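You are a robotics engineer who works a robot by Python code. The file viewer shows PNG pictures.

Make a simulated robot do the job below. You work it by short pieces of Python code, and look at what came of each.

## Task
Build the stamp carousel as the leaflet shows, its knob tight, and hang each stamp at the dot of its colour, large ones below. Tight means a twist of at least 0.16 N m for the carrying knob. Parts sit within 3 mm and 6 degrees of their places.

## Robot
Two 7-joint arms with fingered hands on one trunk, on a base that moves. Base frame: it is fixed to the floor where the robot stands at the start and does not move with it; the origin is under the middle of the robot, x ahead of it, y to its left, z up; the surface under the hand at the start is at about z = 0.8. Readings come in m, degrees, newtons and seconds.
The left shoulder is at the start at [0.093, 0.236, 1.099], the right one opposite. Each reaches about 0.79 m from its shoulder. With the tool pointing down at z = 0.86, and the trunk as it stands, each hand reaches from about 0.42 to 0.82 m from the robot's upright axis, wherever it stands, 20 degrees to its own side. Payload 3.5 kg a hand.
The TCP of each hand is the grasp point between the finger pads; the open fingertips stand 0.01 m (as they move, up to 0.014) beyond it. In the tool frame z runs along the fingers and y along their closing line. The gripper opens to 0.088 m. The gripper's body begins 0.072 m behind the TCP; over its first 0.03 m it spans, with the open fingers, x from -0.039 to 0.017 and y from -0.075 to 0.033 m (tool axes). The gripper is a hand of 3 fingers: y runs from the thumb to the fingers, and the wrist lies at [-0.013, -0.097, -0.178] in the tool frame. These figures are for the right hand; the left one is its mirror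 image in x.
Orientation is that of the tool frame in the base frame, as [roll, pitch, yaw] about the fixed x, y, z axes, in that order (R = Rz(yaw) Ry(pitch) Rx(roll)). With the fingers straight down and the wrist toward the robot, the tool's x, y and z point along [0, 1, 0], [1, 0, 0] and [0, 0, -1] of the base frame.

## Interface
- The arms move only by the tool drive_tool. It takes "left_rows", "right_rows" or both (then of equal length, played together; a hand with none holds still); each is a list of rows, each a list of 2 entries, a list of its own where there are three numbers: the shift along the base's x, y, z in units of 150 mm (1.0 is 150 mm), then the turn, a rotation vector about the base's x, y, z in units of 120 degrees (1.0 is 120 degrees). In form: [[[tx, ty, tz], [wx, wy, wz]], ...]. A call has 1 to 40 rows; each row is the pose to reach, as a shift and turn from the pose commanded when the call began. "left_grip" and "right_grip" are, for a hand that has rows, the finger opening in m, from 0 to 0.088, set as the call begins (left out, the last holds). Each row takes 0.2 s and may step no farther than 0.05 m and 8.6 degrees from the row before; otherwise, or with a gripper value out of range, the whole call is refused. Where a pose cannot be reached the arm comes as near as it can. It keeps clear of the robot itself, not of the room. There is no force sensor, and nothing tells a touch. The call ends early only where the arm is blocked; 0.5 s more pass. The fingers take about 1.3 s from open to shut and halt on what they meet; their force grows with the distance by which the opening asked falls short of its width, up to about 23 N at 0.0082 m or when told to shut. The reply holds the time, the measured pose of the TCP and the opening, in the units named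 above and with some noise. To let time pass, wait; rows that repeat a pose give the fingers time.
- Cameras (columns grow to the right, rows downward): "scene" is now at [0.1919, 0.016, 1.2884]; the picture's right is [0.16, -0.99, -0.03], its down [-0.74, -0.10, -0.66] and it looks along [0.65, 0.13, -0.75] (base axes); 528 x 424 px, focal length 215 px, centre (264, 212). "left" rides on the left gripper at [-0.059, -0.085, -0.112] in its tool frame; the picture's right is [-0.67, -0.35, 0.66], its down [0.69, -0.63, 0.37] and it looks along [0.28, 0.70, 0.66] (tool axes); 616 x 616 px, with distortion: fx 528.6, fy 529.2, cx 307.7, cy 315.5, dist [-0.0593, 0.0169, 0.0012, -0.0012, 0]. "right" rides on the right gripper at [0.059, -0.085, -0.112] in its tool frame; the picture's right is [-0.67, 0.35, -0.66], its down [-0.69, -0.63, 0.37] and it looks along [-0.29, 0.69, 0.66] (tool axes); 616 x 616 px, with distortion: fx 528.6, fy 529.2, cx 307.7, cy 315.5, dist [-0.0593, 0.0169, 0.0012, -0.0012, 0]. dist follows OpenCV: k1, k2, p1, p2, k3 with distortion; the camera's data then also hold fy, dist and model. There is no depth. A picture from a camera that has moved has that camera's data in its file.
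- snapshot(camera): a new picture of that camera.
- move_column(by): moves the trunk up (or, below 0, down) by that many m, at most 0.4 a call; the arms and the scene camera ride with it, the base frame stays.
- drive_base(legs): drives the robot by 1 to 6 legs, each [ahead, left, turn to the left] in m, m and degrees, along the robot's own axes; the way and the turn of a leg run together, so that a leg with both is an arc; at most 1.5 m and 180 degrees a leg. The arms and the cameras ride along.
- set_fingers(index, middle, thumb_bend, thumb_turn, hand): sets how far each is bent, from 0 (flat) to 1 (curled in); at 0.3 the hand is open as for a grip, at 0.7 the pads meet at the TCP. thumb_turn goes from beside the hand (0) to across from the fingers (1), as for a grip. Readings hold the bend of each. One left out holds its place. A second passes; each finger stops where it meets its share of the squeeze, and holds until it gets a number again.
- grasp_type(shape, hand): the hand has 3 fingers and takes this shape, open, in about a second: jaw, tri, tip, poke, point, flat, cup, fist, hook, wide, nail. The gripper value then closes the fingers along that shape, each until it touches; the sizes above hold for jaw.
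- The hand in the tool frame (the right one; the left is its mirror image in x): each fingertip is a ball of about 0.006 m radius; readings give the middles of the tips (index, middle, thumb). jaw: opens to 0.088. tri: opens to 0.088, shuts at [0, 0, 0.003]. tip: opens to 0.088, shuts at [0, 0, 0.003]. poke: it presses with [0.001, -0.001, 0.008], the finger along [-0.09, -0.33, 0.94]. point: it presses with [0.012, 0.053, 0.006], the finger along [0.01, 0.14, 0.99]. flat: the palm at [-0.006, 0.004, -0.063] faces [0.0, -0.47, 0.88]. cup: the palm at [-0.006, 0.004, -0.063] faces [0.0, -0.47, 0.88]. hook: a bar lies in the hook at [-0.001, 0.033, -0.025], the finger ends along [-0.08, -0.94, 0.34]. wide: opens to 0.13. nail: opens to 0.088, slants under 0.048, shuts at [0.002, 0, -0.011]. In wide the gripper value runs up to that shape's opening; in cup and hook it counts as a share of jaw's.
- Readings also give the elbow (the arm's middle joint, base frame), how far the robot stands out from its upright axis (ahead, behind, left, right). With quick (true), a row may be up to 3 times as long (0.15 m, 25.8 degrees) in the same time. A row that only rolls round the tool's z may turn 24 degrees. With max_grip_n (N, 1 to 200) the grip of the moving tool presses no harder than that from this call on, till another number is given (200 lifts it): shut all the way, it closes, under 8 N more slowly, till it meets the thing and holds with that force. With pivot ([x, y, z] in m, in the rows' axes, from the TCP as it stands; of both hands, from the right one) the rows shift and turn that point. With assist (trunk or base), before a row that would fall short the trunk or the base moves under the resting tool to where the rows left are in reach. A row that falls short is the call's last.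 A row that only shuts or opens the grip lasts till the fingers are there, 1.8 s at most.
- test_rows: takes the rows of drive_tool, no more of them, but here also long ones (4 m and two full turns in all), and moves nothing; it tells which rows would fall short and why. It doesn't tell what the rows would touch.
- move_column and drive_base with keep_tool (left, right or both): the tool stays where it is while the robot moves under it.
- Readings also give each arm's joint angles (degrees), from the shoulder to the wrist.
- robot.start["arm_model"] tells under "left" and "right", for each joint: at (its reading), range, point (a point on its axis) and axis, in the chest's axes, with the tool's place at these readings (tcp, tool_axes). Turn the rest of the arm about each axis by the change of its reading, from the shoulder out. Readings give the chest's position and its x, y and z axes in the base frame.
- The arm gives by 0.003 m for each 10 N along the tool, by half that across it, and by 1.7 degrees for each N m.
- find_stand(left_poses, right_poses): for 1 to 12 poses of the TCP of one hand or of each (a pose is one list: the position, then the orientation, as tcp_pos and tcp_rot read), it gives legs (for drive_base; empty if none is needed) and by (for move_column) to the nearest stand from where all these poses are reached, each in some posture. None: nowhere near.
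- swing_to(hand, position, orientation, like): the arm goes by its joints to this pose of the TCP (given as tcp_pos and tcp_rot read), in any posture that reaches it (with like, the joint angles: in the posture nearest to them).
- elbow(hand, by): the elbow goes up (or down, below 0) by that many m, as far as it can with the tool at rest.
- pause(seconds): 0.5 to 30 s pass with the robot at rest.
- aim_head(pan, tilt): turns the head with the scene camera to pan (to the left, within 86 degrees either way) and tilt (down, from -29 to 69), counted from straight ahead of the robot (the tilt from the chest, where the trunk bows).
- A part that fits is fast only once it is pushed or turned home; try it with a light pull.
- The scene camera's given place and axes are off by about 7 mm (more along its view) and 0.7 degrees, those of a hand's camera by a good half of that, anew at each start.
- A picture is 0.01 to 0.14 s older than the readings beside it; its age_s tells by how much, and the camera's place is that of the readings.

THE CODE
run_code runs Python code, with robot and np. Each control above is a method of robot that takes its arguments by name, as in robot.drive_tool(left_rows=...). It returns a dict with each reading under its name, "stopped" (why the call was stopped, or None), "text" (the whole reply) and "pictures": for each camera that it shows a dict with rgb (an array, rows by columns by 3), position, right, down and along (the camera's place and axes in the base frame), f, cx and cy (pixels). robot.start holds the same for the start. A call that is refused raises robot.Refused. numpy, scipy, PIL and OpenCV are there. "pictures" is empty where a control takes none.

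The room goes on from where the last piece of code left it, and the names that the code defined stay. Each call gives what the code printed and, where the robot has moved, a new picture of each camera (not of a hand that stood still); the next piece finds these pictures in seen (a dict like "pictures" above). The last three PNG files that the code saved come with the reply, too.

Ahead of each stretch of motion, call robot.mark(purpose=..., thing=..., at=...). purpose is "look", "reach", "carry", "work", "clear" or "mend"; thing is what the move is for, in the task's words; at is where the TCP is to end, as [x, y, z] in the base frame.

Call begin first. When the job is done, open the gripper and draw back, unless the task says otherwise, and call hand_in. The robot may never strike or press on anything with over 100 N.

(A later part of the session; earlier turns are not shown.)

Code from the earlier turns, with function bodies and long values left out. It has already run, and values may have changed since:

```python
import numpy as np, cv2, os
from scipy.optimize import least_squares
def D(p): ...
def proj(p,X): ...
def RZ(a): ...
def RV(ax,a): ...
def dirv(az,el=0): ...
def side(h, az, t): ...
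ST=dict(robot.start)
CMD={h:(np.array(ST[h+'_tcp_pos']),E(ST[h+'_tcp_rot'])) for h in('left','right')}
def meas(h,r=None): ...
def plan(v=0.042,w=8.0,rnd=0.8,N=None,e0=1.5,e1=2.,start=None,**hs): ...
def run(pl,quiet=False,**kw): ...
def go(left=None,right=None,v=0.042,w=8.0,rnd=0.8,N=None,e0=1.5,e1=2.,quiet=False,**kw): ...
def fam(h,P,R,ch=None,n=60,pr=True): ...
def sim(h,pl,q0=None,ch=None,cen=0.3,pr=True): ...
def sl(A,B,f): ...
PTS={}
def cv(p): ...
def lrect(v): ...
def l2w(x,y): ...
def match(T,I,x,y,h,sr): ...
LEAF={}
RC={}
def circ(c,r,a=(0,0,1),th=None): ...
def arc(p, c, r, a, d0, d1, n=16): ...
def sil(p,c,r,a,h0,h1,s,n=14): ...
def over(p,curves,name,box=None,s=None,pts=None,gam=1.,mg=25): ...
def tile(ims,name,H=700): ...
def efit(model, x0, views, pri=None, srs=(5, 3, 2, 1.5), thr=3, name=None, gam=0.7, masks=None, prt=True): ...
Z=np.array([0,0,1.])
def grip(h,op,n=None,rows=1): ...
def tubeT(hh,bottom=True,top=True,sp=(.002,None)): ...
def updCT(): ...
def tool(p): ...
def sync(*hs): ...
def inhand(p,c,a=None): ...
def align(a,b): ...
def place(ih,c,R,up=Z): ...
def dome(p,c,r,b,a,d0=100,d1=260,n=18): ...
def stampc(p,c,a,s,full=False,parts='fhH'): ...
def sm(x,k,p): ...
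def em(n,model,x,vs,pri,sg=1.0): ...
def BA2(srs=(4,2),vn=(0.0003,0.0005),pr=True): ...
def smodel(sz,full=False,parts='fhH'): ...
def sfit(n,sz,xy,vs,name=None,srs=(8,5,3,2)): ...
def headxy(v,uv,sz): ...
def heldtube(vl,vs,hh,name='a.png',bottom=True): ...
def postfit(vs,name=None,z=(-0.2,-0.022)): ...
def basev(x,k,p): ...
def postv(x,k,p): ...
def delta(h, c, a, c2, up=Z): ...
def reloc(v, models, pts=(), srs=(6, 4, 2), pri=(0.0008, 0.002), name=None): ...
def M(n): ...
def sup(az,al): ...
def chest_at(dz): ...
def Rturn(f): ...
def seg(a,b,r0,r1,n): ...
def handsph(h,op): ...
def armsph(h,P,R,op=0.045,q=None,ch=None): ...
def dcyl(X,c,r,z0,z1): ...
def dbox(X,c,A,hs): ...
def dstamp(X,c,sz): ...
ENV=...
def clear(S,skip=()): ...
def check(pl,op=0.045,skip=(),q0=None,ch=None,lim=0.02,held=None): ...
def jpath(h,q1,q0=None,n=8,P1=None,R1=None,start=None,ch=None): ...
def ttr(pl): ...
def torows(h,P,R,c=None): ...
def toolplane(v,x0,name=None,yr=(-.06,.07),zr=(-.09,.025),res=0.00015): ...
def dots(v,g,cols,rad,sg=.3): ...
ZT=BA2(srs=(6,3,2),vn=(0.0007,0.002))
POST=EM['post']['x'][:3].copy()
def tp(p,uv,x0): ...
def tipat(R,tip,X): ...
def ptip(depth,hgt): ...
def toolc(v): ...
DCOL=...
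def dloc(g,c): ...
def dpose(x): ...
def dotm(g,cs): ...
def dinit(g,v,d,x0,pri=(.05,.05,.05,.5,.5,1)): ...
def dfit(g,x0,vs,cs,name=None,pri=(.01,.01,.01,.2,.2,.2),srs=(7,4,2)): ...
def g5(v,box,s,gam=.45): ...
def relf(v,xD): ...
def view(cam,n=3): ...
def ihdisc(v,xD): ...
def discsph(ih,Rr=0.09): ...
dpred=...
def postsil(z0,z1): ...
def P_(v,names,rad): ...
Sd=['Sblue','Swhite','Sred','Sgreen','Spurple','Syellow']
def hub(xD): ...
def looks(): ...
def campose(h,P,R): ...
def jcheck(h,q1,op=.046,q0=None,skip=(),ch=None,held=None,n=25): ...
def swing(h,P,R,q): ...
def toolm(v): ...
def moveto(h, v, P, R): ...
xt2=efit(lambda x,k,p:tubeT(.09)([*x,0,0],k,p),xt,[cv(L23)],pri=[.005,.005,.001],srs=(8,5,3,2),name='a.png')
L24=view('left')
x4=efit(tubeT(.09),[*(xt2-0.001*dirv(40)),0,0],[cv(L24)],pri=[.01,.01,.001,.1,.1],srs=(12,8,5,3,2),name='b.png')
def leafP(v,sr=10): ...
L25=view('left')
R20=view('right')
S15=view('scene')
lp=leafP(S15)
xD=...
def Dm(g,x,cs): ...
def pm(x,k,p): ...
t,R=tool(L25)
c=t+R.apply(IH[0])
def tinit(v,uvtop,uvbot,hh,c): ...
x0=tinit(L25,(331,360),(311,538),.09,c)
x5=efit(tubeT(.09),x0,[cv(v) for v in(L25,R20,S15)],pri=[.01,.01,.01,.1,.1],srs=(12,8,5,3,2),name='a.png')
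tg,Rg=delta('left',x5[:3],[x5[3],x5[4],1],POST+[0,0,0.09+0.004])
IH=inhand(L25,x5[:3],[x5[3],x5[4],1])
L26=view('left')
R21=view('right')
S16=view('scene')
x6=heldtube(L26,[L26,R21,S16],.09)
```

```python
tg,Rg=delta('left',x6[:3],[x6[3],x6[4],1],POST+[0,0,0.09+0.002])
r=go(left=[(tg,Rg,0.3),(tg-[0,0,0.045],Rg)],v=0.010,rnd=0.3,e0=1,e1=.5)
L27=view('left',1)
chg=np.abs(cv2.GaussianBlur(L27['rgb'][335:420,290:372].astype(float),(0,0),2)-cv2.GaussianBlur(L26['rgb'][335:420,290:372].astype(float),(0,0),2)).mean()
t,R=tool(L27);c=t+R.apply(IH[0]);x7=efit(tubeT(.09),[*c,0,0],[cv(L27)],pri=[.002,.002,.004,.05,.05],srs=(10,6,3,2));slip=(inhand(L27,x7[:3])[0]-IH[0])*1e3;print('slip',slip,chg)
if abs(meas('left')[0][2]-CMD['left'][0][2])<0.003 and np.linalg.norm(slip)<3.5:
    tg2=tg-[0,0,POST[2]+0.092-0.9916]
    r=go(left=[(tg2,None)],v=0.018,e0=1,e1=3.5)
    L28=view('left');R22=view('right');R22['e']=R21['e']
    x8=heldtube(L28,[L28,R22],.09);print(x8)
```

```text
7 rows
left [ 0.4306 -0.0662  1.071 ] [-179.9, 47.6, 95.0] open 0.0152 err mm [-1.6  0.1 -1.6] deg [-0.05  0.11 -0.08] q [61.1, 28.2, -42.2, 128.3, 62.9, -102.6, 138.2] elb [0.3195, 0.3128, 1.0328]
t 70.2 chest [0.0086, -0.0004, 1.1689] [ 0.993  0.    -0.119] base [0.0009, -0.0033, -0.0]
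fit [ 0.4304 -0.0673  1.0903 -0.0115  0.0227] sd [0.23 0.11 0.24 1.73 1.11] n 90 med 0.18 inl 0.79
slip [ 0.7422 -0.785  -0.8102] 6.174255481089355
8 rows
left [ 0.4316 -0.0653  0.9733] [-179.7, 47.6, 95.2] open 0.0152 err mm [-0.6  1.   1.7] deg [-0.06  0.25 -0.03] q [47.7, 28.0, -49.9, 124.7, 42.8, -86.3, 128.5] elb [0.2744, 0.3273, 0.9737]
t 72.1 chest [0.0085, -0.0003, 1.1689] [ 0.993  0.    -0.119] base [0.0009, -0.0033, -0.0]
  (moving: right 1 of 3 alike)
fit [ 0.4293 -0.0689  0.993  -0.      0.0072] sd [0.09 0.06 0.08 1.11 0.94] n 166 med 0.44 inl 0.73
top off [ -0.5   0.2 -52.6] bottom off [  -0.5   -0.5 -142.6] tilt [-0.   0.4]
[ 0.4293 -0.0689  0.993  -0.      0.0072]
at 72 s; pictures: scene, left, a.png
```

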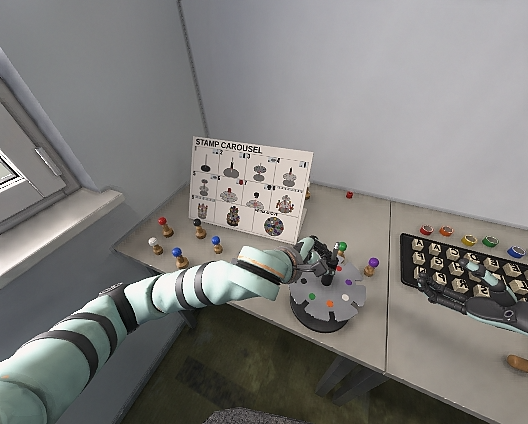

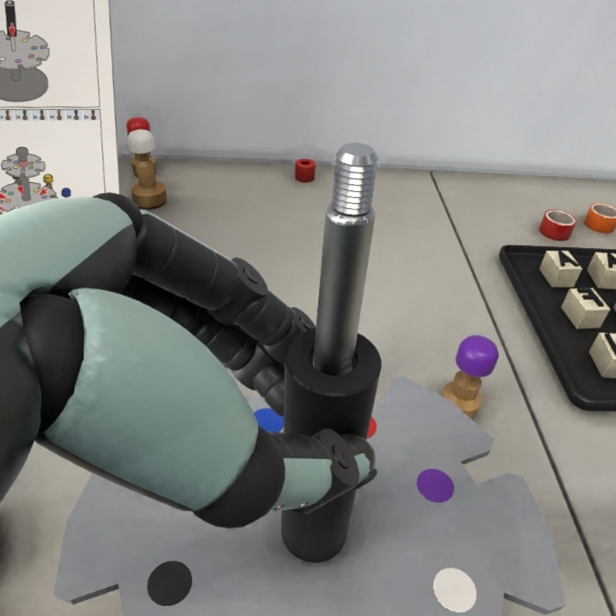

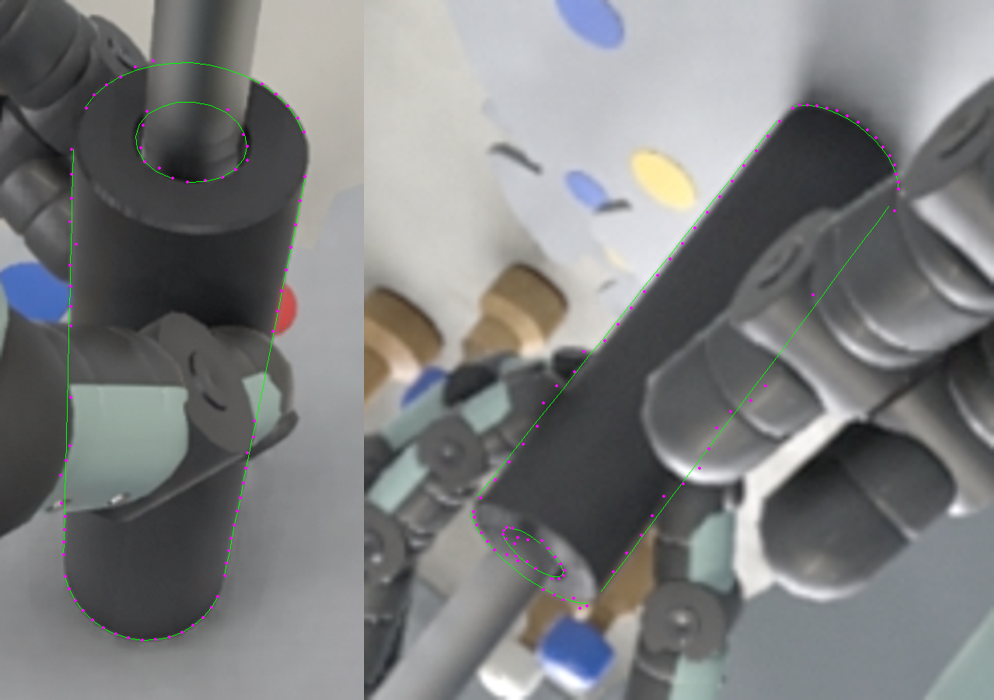

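```python
ENV['tubeL2']=lambda X:dcyl(X,POST,.012,.9,.991)
SC=np.mean([PTS['S'+c] for c in DCOL['S']],0);azS=np.degrees(np.arctan2(*(SC-(PTS['Sgreen']+PTS['Spurple'])/2)[[1,0]]));fS=dirv(azS);print(SC,azS)
GS=sup(azS,8);tipl=np.array([0.001,0.0455,0.0035])
def ptipS(depth,hgt): X=SC-(0.062-depth)*fS;X[2]=ZT+hgt;return X
pre=tipat(GS,tipl,ptipS(-0.016,0.017));print(pre)
p0,R0=CMD['left']
wl=[(p0-[0,0,.001],None,0.012),(p0-0.05*R0.apply(Z),None,0.7),([0.43,0.10,1.0],sl(R0,GS,0.45)),(pre-0.02*fS+[0,0,0.05],GS),(pre,GS)]
pl=plan(left=wl,v=0.035,e1=3);ok=ttr(pl);check(pl,.08);Q,_=sim('left',pl);print(Q[::2].round(0));print((pl['left'][0][:5]-p0)*1e3)
fam('left',pre,GS);
```

```text
[0.5008 0.136  0.8209] -23.943352359013097
[0.4325 0.1674 0.8619]
25 rows: left hand would fall short: row 20, 21, 22, 23, 24, 25 (row 20: the arm would meet the robot's body; short by 0.01 m and 6.0 degrees; another posture of the arm reaches the last pose; with assist the robot looks for a place from which the rows are in reach)
left 25 rows ikerr 0.0029 margin [ 62.   0. 100.   2. 111.  51.   0.] end [ -4. -21.   6. 130.  39. -98. 170.] {'table': (9, 24), 'discS': (10, 24)}
sim err max 0.0029 min margin [ 62.   0. 100.   2. 111.  51.   0.] end [ -4. -21.   6. 130.  39. -98. 170.]
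[[  44.   25.  -47.  124.   42.  -87.  124.]
 [  39.   20.  -41.  124.   43.  -91.  117.]
 [  36.   19.  -34.  129.   49.  -97.  115.]
 [  29.   16.  -26.  133.   51. -102.  120.]
 [  22.   11.  -18.  137.   51. -105.  125.]
 [  16.    5.  -11.  140.   52. -110.  132.]
 [  12.   -1.   -5.  142.   53. -113.  141.]
 [   7.   -6.   -3.  142.   50. -113.  148.]
 [   3.  -12.   -0.  142.   47. -112.  155.]
 [   0.  -17.    2.  142.   45. -113.  164.]
 [  -1.  -22.    6.  141.   44. -113.  172.]
 [  -3.  -22.    7.  134.   41. -104.  172.]
 [  -4.  -21.    6.  130.   39.  -98.  170.]]
[[-0.0019  0.0216 -0.1154]
 [-0.041   0.4634 -0.062 ]
 [-0.3656  4.1449  3.0861]
 [-1.3076 15.1445 13.0197]
 [-2.4429 31.2792 25.2727]]
    -1 [  -1.   19.  -15.  131.   42.  -85. -153.] [0.03 0.33 0.88]
    -1 [  15.   51.  -39.  132.   35.  -72. -119.] [0.12 0.46 0.97]
    -1 [ 38.  65. -67. 133.  27. -65. -93.] [0.19 0.49 1.05]
    -1 [ 104.   46. -146.  131.    6.  -69.  -20.] [0.34 0.35 1.23]
    1 [ 63.  68. -96. 133. 164.  63.  74.] [0.25 0.47 1.12]
    1 [ 63.  68. -97. 133. 164.  63.  74.] [0.25 0.47 1.12]
    1 [ 63.  68. -97. 133. 164.  63.  75.] [0.25 0.47 1.12]
    1 [ 64.  68. -98. 133. 164.  63.  75.] [0.25 0.47 1.12]
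at 72 s; pictures: scene
```

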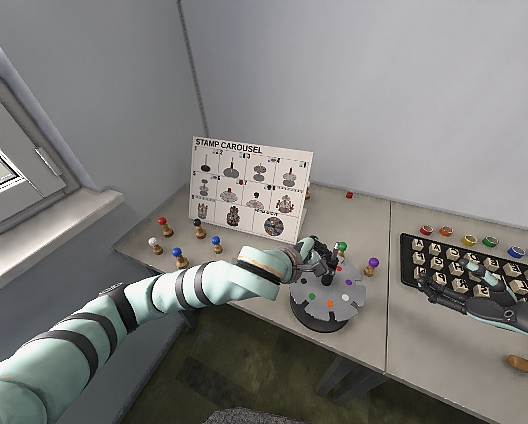

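```python
azS=np.degrees(np.arctan2(*(SC-(PTS['Syellow']+PTS['Spurple'])/2)[[1,0]]));fS=dirv(azS);print(azS)
GS=sup(azS,8);pre=tipat(GS,tipl,ptipS(-0.016,0.017));print(pre)
wl=[(p0-[0,0,.001],None,0.012),(p0-0.05*R0.apply(Z),None,0.7),([0.46,0.12,1.0],sl(R0,GS,0.55)),(pre-0.008*fS+[0,0,0.06],GS),(pre,GS)]
pl=plan(left=wl,v=0.035,e1=3);ok=ttr(pl);check(pl,.08,lim=.03);Q,_=sim('left',pl);print(Q[::2].round(0));print((pl['left'][0][:5]-p0)*1e3)
st={'left':(pre,GS)};pl2=plan(start=st,left=[(pre+0.035*fS,None),(pre+0.035*fS+[0,0,.08],sup(azS,-10)),([.425,-.02,1.10],sup(azS,-15)),([.425,-.02,1.01],None)]);Q2,_=sim('left',pl2,q0=Q[-1]);print(Q2[::2].round(0))
```

```text
-83.98421756733138
[0.4939 0.2109 0.8619]
21 rows: every row is in reach
left 21 rows ikerr 0.0001 margin [ 99.  42. 100.  14.  36.  56.  29.] end [ 34.  57. -34.  86. 126. -76. 130.] {'table': (9, 20), 'discS': (10, 20), 'Lblue': (15, 20), 'tubeL2': (25, 0)}
sim err max 0.0001 min margin [ 99.  42. 100.  14.  36.  56.  29.] end [ 34.  57. -34.  86. 126. -76. 130.]
[[  44.   25.  -47.  124.   42.  -87.  124.]
 [  39.   20.  -41.  124.   43.  -91.  117.]
 [  37.   19.  -34.  128.   50.  -98.  115.]
 [  35.   21.  -24.  130.   63. -105.  122.]
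 [  34.   27.  -17.  128.   78. -108.  132.]
 [  34.   38.  -14.  124.   91. -103.  141.]
 [  34.   49.  -16.  117.  102.  -93.  143.]
 [  34.   57.  -22.  108.  113.  -84.  141.]
 [  35.   61.  -28.   97.  125.  -80.  137.]
 [  35.   59.  -33.   89.  127.  -78.  133.]
 [  34.   57.  -34.   86.  126.  -76.  130.]]
[[-0.0019  0.0213 -0.1146]
 [-0.0399  0.4516 -0.0697]
 [-0.353   4.0302  2.9801]
 [-1.2005 14.8812 12.7132]
 [-1.6026 31.6181 24.9349]]
sim err max 0.0002 min margin [98. 77. 70. 23. 29. 89. 17.] end [ 69.  60. -77. 118. 123. -15. 136.]
[[ 35.  56. -35.  87. 126. -75. 130.]
 [ 34.  55. -31.  89. 132. -74. 130.]
 [ 33.  54. -27.  97. 135. -72. 133.]
 [ 38.  57. -32. 108. 129. -60. 142.]
 [ 52.  61. -46. 117. 123. -44. 151.]
 [ 70.  63. -66. 121. 118. -25. 154.]
 [ 70.  60. -76. 118. 121. -16. 140.]]
at 72 s; pictures: scene
```

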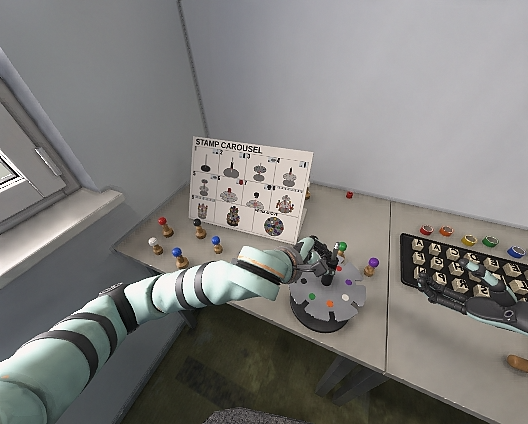

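```python
robot.mark(purpose='reach',thing='small disc',at=tipat(GS,tipl,ptipS(0.02,0.012)).tolist())
r=run(pl,left_grip=0.08)
L29=view('left');R23=view('right');S17=view('scene');print(ST['left_fingertips'])
xS0=np.r_[SC,0,0,np.arctan2(*(PTS['Sblue']-SC)[[1,0]])]
over(cv(L29),dotm('S',DCOL['S'])(xS0,0,None),'a.png',mg=120);
```

```text
21 rows
left [0.4928 0.2101 0.8635] [-98.1, -0.1, -174.0] open 0.0803 err mm [-1.1 -0.8  1.6] deg [ 0.09  0.11 -0.02] q [30.6, 52.6, -25.9, 87.7, 122.2, -83.1, 134.7] elb [0.1873, 0.4563, 1.003]
t 78.7 chest [0.0076, 0.0001, 1.1686] [ 0.993  0.    -0.119] base [0.0009, -0.0033, -0.0]
  (moving: left 1 of 3 alike)
  (moving: right 2 of 3 alike)
[[-0.0052, 0.0459, 0.0031], [0.009, 0.046, 0.003], [0.0004, -0.0478, 0.0023]]
at 79 s; pictures: scene, left, a.png
```

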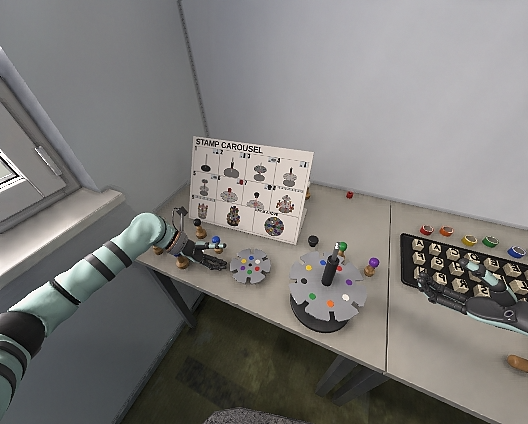

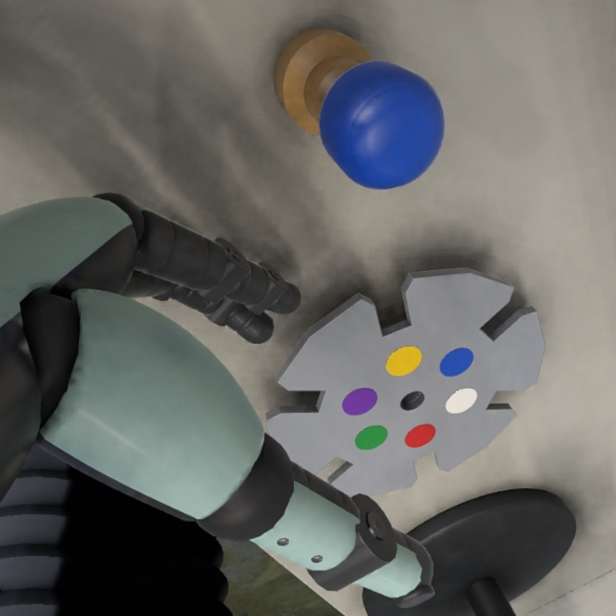

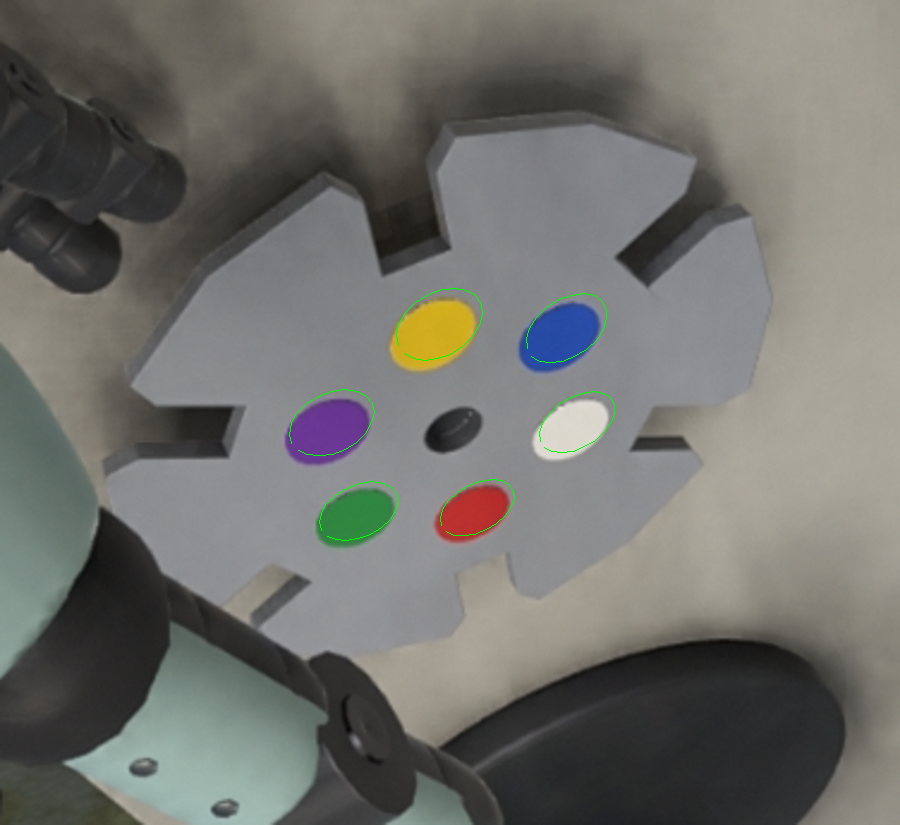

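```python
L29=view('left')
xS=dfit('S',xS0,[L29],DCOL['S'],pri=(.005,.005,.005,.004,.004,.05));relf(L29,xS)
t,R=toolc(L29);tipw=t+R.apply(np.mean(ST['left_fingertips'][:2],0))
want=xS[:3]-(0.062-0.005)*fS-[0,0,0.0112]-0.001*dirv(azS+90);d=want-tipw;print(d)
p0,R0=CMD['left']
r=go(left=[(p0+[0,0,d[2]]+0.004*fS,None,0.6),(p0+d,None)],v=0.008,rnd=0.3,e0=1,e1=1.5)
L30=view('left');print(ST['left_fingertips'])
xS=dfit('S',xS,[L30],DCOL['S'],'a.png');relf(L30,xS)
```

```text
(moving: left 2 of 3 alike)
fit [ 0.4986  0.1336  0.8195 -0.0004 -0.0011  0.0979] sd [0.08 0.31 0.25 2.07 2.18 1.89] n 120 med 0.13 inl 1.00
  disc [0.4986 0.1336 0.8195] tilt [-0.02 -0.06] yaw 5.6
height 16.5 disc frame z -3.6 r 80.2
height 16.4 disc frame z -3.7 r 80.3
height 109.4 disc frame z 89.2 r 67.3
disc in tool [0.0018 0.0309 0.0816] normal [ 0.0024 -0.9897 -0.1432]
[ 0.0017 -0.0229 -0.0075]
6 rows
left [0.4951 0.1876 0.8555] [-98.4, 0.0, -173.9] open 0.08 err mm [-0.5 -0.4  1.1] deg [0.4  0.04 0.08] q [31.7, 50.3, -27.9, 88.1, 118.8, -81.2, 136.3] elb [0.1981, 0.4463, 0.9985]
t 80.4 chest [0.0071, 0.0002, 1.1686] [ 0.993  0.    -0.119] base [0.0009, -0.0033, -0.0]
[[-0.0052, 0.0459, 0.0031], [0.0086, 0.0438, 0.0039], [0.0004, -0.0478, 0.0023]]
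fit [ 0.4989  0.1343  0.8197 -0.0022 -0.0032  0.0984] sd [0.08 0.25 0.22 2.43 2.44 1.75] n 120 med 0.12 inl 1.00
  disc [0.4989 0.1343 0.8197] tilt [-0.12 -0.18] yaw 5.6
height 8.5 disc frame z -11.7 r 57.8
height 10.4 disc frame z -9.7 r 57.0
height 101.3 disc frame z 81.1 r 44.5
disc in tool [0.0008 0.0258 0.0583] normal [ 0.0031 -0.989  -0.1479]
at 80 s; pictures: scene, left, a.png
```

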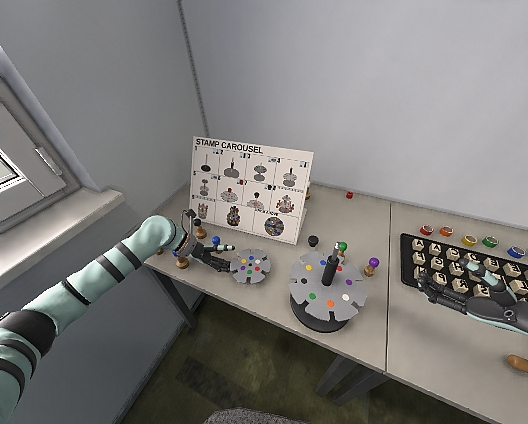

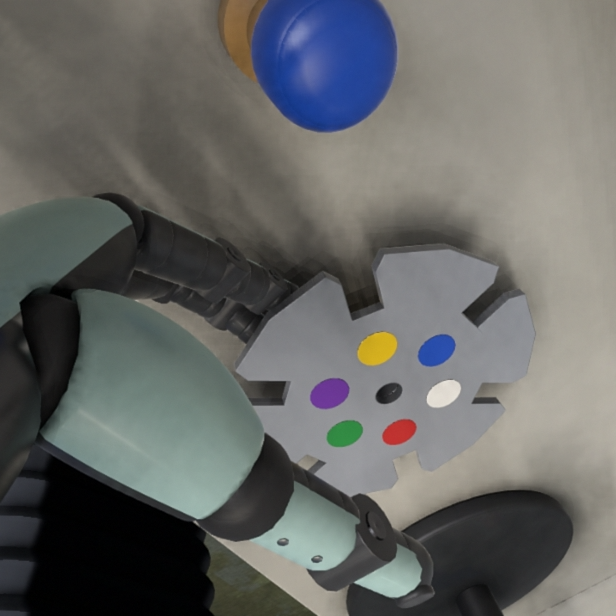

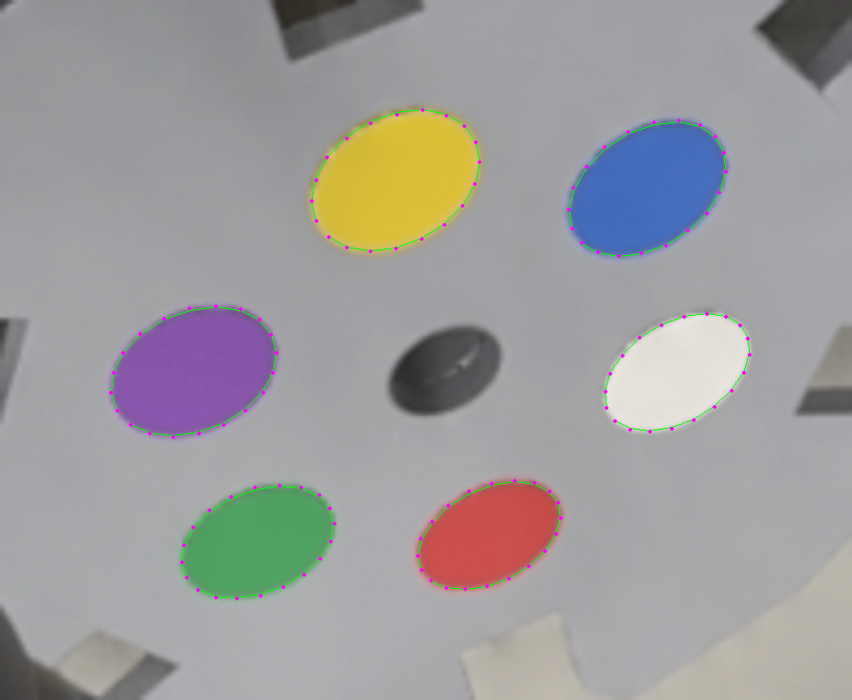

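```python
p0,R0=CMD['left']
r=go(left=[(p0+0.016*fS+[0,0,0.0008],None)],N=3,e0=.5,e1=.5,left_grip=0.068)
L31=view('left',2);print(ST['left_fingertips'])
def cblob(v,c,uv0,win=45):
    a=v['rgb'].astype(float);hsv=cv2.cvtColor(v['rgb'],cv2.COLOR_RGB2HSV).astype(int);H,S_,V_=hsv[...,0],hsv[...,1],hsv[...,2]
    m={'red':((H<5)|(H>172))&(S_>90),'yellow':(H>21)&(H<32)&(S_>110),'green':(H>55)&(H<76)&(S_>85),'blue':(H>104)&(H<120)&(S_>100),'purple':(H>128)&(H<146)&(S_>70),'orange':(H>6)&(H<15)&(S_>165)}[c]
    n,lab,st_,ce=cv2.connectedComponentsWithStats(m.astype(np.uint8));ids=[i for i in range(1,n) if st_[i,4]>=6 and np.linalg.norm(ce[i]-uv0)<win]
    if not ids: return None
    return ce[max(ids,key=lambda i:st_[i,4]/(1+(np.linalg.norm(ce[i]-uv0)/15)**2))]
def dfind(g,v,x0,cs,win=45,pri=(.05,.05,.05,.5,.5,1)):
    t,R=dpose(x0);d={c:cblob(v,c,proj(cv(v),t+R.apply(dloc(g,c))),win) for c in cs};d={c:u for c,u in d.items() if u is not None};return dinit(g,v,d,x0,pri),list(d)
cS=['blue','yellow','purple','green','red']
x1,cs=dfind('S',L31,xS,cS);xS=dfit('S',x1,[L31],cs+['white']);relf(L31,xS)
t,R=toolc(L31);depth=0.062-np.linalg.norm((t+R.apply([0,.04,.003])-xS[:3])[:2]);print('depth',depth)
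if depth>0.014:
    r=grip('left',0.0,200);L32=view('left');print(ST['left_bend'])
    x1,cs=dfind('S',L32,xS,cS);xS=dfit('S',x1,[L32],cs,'a.png');relf(L32,xS)
```

```text
3 rows
left [0.4959 0.1714 0.855 ] [-98.2, 0.0, -173.8] open 0.069 err mm [-1.3 -0.7 -0.2] deg [0.2  0.02 0.18] q [32.7, 49.0, -29.0, 88.8, 117.1, -79.9, 137.9] elb [0.1995, 0.4437, 0.9944]
t 81.4 chest [0.0076, 0.0001, 1.1686] [ 0.993  0.    -0.119] base [0.0009, -0.0033, -0.0]
[[-0.0055, 0.0384, 0.0031], [0.0083, 0.0402, 0.0038], [0.0002, -0.0414, 0.0036]]
fit [ 0.4977  0.1323  0.8215  0.0799 -0.0262  0.0956] sd [0.08 0.24 0.23 2.28 2.42 1.71] n 120 med 0.18 inl 1.00
  disc [0.4977 0.1323 0.8214] tilt [ 4.58 -1.5 ] yaw 5.5
height 16.5 disc frame z -9.1 r 42.2
height 14.6 disc frame z -10.4 r 41.5
height 95.4 disc frame z 70.7 r 36.1
disc in tool [0.0023 0.0269 0.044 ] normal [ 0.0351 -0.9972 -0.0656]
depth 0.019509764101528625
t 86.9 opening 0.0158 [[-0.0048, 0.0237, 0.0029], [0.0089, 0.0263, 0.0025], [-0.0024, 0.0137, -0.0037]] None
  (moving: left 1 of 3 alike)
[0.54, 0.52, 0.71, 1.0]
fit [ 0.4941  0.127   0.8282  0.182  -0.0866  0.0621] sd [0.11 0.29 0.26 2.29 2.41 2.11] n 100 med 0.22 inl 1.00
  disc [0.4941 0.127  0.8282] tilt [10.43 -4.96] yaw 3.6
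height 30.6 disc frame z -7.1 r 45.9
height 28.1 disc frame z -8.2 r 45.2
height 41.5 disc frame z 2.9 r 52.4
disc in tool [0.0063 0.0191 0.0478] normal [ 0.1057 -0.994   0.0285]
at 87 s; pictures: scene, left, a.png
```

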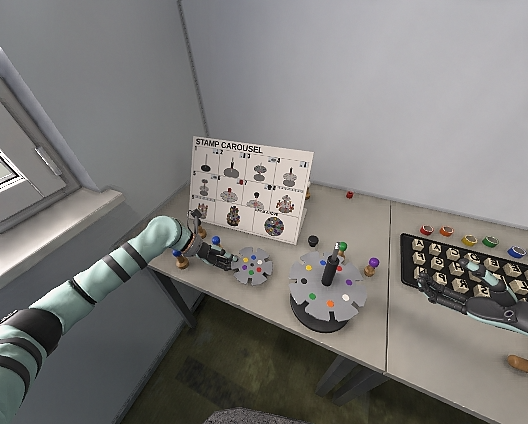

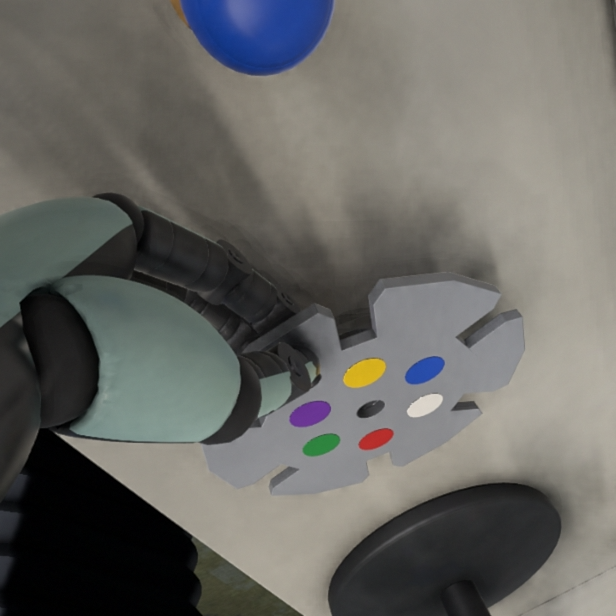

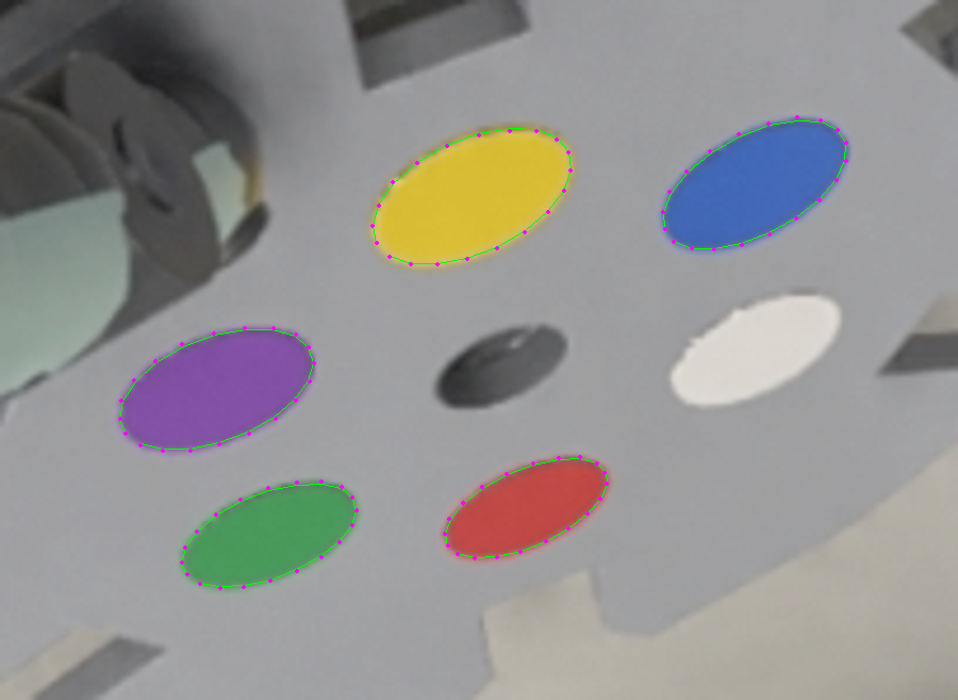

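```python
ENV.pop('discS');IHS=ihdisc(L32,xS);p0,R0=CMD['left']
tg,Rg=place(IHS,POST+[0,0,.022+.016],RZ(3)*R0)
pl=plan(left=[(p0+[0,0,.05],sl(R0,Rg,.5)),([0.47,0.13,1.05],Rg),(tg+[0,0.035,0.016],Rg),(tg,Rg)],v=0.028,w=5,e0=3,e1=4);ok=ttr(pl);check(pl,.004,held={'left':discsph(IHS,.062)});sim('left',pl)
if ok:
    robot.mark(purpose='carry',thing='small disc',at=tg.tolist())
    r=run(pl);L33=view('left');R24=view('right');S18=view('scene');R24['e']=R21['e'];S18['e']=S15['e'];print(ST['left_fingertips'])
    xq=dpred(L33,xS,L32)
    tile([over(cv(v),dotm('S',DCOL['S'])(xq,0,None)+[circ(POST,.004)],None,mg=90) for v in(L33,R24)],'a.png')
```

```text
18 rows: every row is in reach
left 18 rows ikerr 0.0001 margin [63. 72. 50. 23. 23. 85. 12.] end [107.  65. -97. 120. 141. -23. 154.] {'table': (11, 0), 'post': (14, 17)}
sim err max 0.0001 min margin [63. 72. 50. 23. 23. 85. 12.] end [107.  65. -97. 120. 141. -23. 154.]
18 rows
left [ 0.4316 -0.0212  1.1009] [-88.6, -6.3, -171.5] open 0.0111 err mm [ 0.9 -1.1  0.4] deg [ 0.2   0.27 -0.03] q [93.0, 65.0, -78.6, 120.8, 123.9, -34.0, 173.8] elb [0.2979, 0.4236, 1.231]
t 90.9 chest [0.0088, -0.0002, 1.1684] [ 0.993  0.    -0.121] base [0.0009, -0.0033, -0.0]
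  (moving: left 1 of 3 alike)
  (moving: right 2 of 3 alike)
[[-0.0042, 0.0252, 0.0031], [0.0087, 0.024, 0.003], [-0.0018, 0.0156, -0.0032]]
at 91 s; pictures: scene, left, a.png
```

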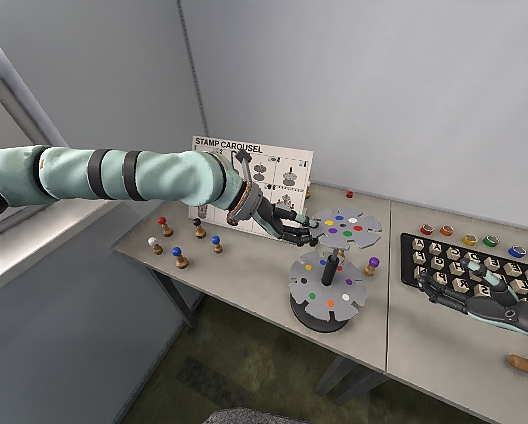

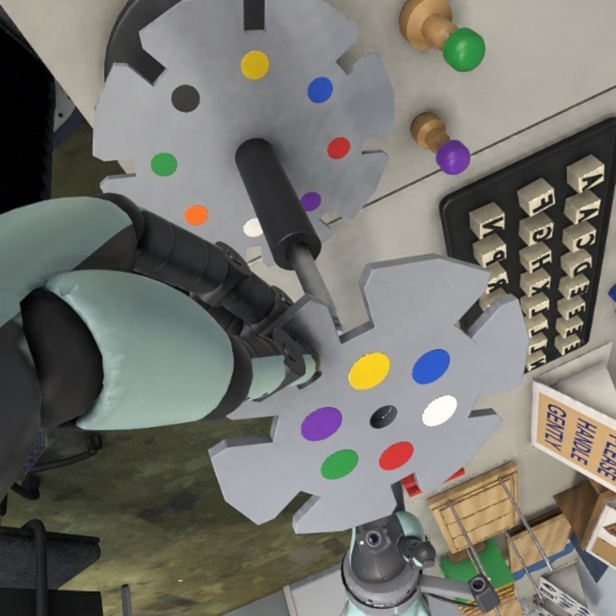

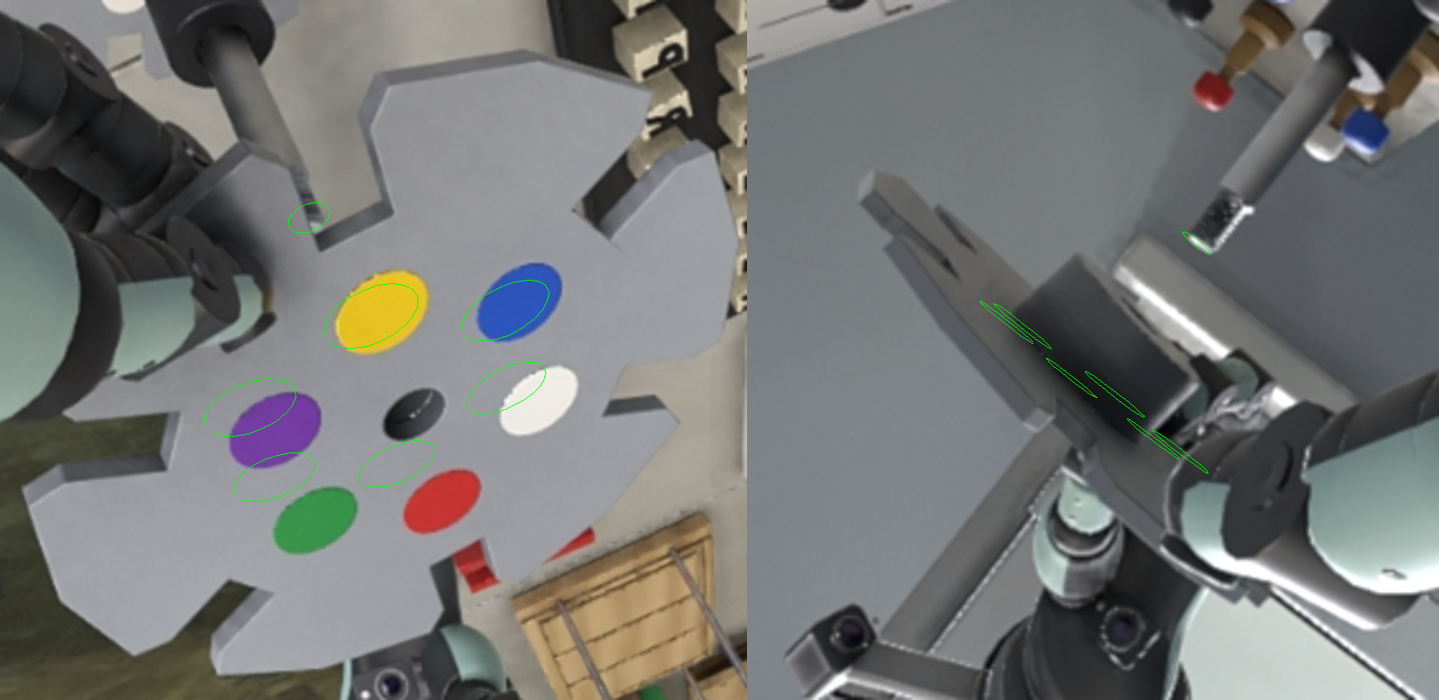

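```python
L33=view('left');S18=view('scene');S18['e']=S15['e']
cB=['yellow','black','green','orange','blue','red']
reloc(L33,[M('st_Spurple'),M('st_Lgreen'),Dm('B',xD,cB),postsil(1.0,1.02)])
x1,cs=dfind('S',L33,xq,cS,60);xS=dfit('S',x1,[L33,S18],[DCOL['S'],DCOL['S']],'a.png');relf(L33,xS);hub(xS)
def hubm(x): 
    td,Rd=dpose(x);a=Rd.apply(Z);return lambda p:[circ(td-.022*a,.02,a),circ(td-.004*a,.02,a),circ(POST,.004)]
over(cv(R24),hubm(xS)(None),'b.png',gam=.6);
```

```text
reloc 89 [ 0.7 -1.7 -1.3] [ 0.02  0.02 -0.12] med 0.18
fit [ 0.4336 -0.0695  1.0894 -0.1415  0.183   0.1596] sd [0.05 0.14 0.07 1.82 2.18 2.01] n 240 med 0.20 inl 0.97
  disc [ 0.4336 -0.0695  1.0894] tilt [-8.11 10.49] yaw 9.1
height 276.0 disc frame z -7.4 r 46.4
height 278.6 disc frame z -7.4 r 45.9
height 285.7 disc frame z 2.4 r 51.3
disc in tool [0.0035 0.013  0.0478] normal [-0.094  -0.9916 -0.0884]
hub mouth off [-0.2 -3.5 22.4] top off [ 3.8 -0.4 43.8]
at 91 s; pictures: a.png, b.png
```

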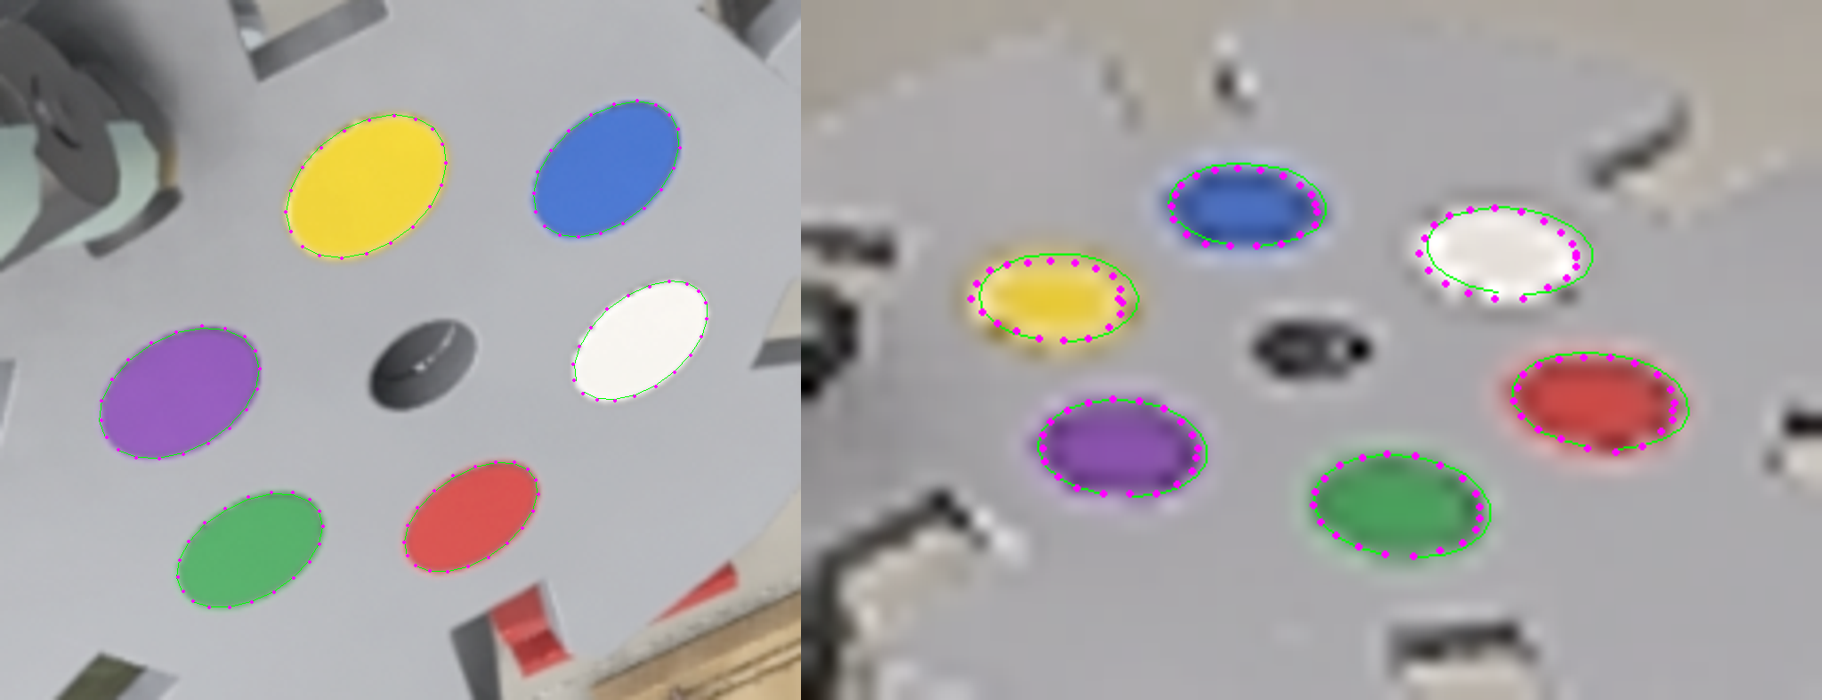

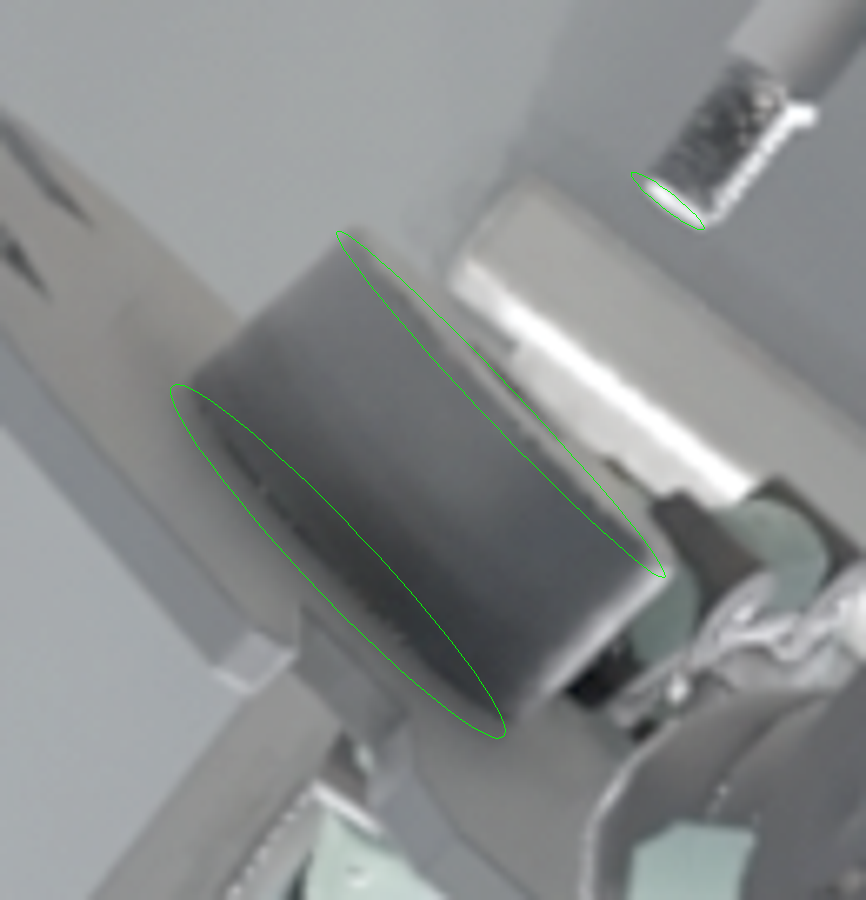

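```python
td,Rd=dpose(xS);upv=RV([1,0,0],0.8).apply(Z)
tg,Rg=delta('left',td,Rd.apply(Z),POST+0.022*upv+[0,0,0.006],upv)
pl=plan(left=[(tg,Rg)],N=5);ok=ttr(pl);sim('left',pl)
def looks2():
    L=view('left');Rv=view('right');S=view('scene');Rv['e']=R21['e'];S['e']=S15['e'];return L,Rv,S
if ok:
    r=run(pl);L34,R25,S19=looks2();print(ST['left_fingertips'])
    reloc(L34,[M('st_Spurple'),M('st_Lgreen'),Dm('B',xD,cB),postsil(1.0,1.02)])
    xq=dpred(L34,xS,L33);x1,cs=dfind('S',L34,xq,cS,60);xS=dfit('S',x1,[L34,S19],[DCOL['S'],DCOL['S']],'a.png');relf(L34,xS);hub(xS)
    over(cv(R25),hubm(xS)(None),'b.png',gam=.6)
```

```text
5 rows: every row is in reach
sim err max 0.0002 min margin [ 40.  82.  27.  20.  29. 137.   8.] end [ 130.   59. -120.  124.  135.   -9.  151.]
5 rows
left [ 0.4227 -0.0234  1.0904] [-95.8, 5.6, -171.8] open 0.0111 err mm [-1.7 -1.1 -1.1] deg [ 0.19  0.06 -0.16] q [122.4, 61.2, -112.4, 124.9, 113.0, -14.5, 173.9] elb [0.288, 0.378, 1.3412]
t 93.0 chest [0.0067, -0.0017, 1.173] [ 0.993  0.    -0.115] base [0.0009, -0.0033, -0.0]
  (moving: left 2 of 3 alike)
  (moving: right 1 of 3 alike)
[[-0.0053, 0.0255, 0.0039], [0.0087, 0.024, 0.003], [-0.0018, 0.0156, -0.0032]]
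reloc 91 [ 3.4 -1.9 -1.1] [-0.19 -0.12 -0.36] med 0.30
fit [ 0.4297 -0.0697  1.0739 -0.0198  0.0092  0.1331] sd [0.04 0.15 0.12 1.99 2.44 1.66] n 240 med 0.30 inl 0.88
  disc [ 0.4297 -0.0697  1.0739] tilt [-1.13  0.53] yaw 7.6
height 266.9 disc frame z -6.7 r 47.1
height 267.2 disc frame z -6.6 r 46.7
height 277.1 disc frame z 3.6 r 52.1
disc in tool [0.0048 0.0123 0.0485] normal [-0.1033 -0.9876 -0.1186]
hub mouth off [-0.3 -1.   6.3] top off [-0.1 -0.6 28.3]
at 93 s; pictures: scene, left, a.png, b.png
```

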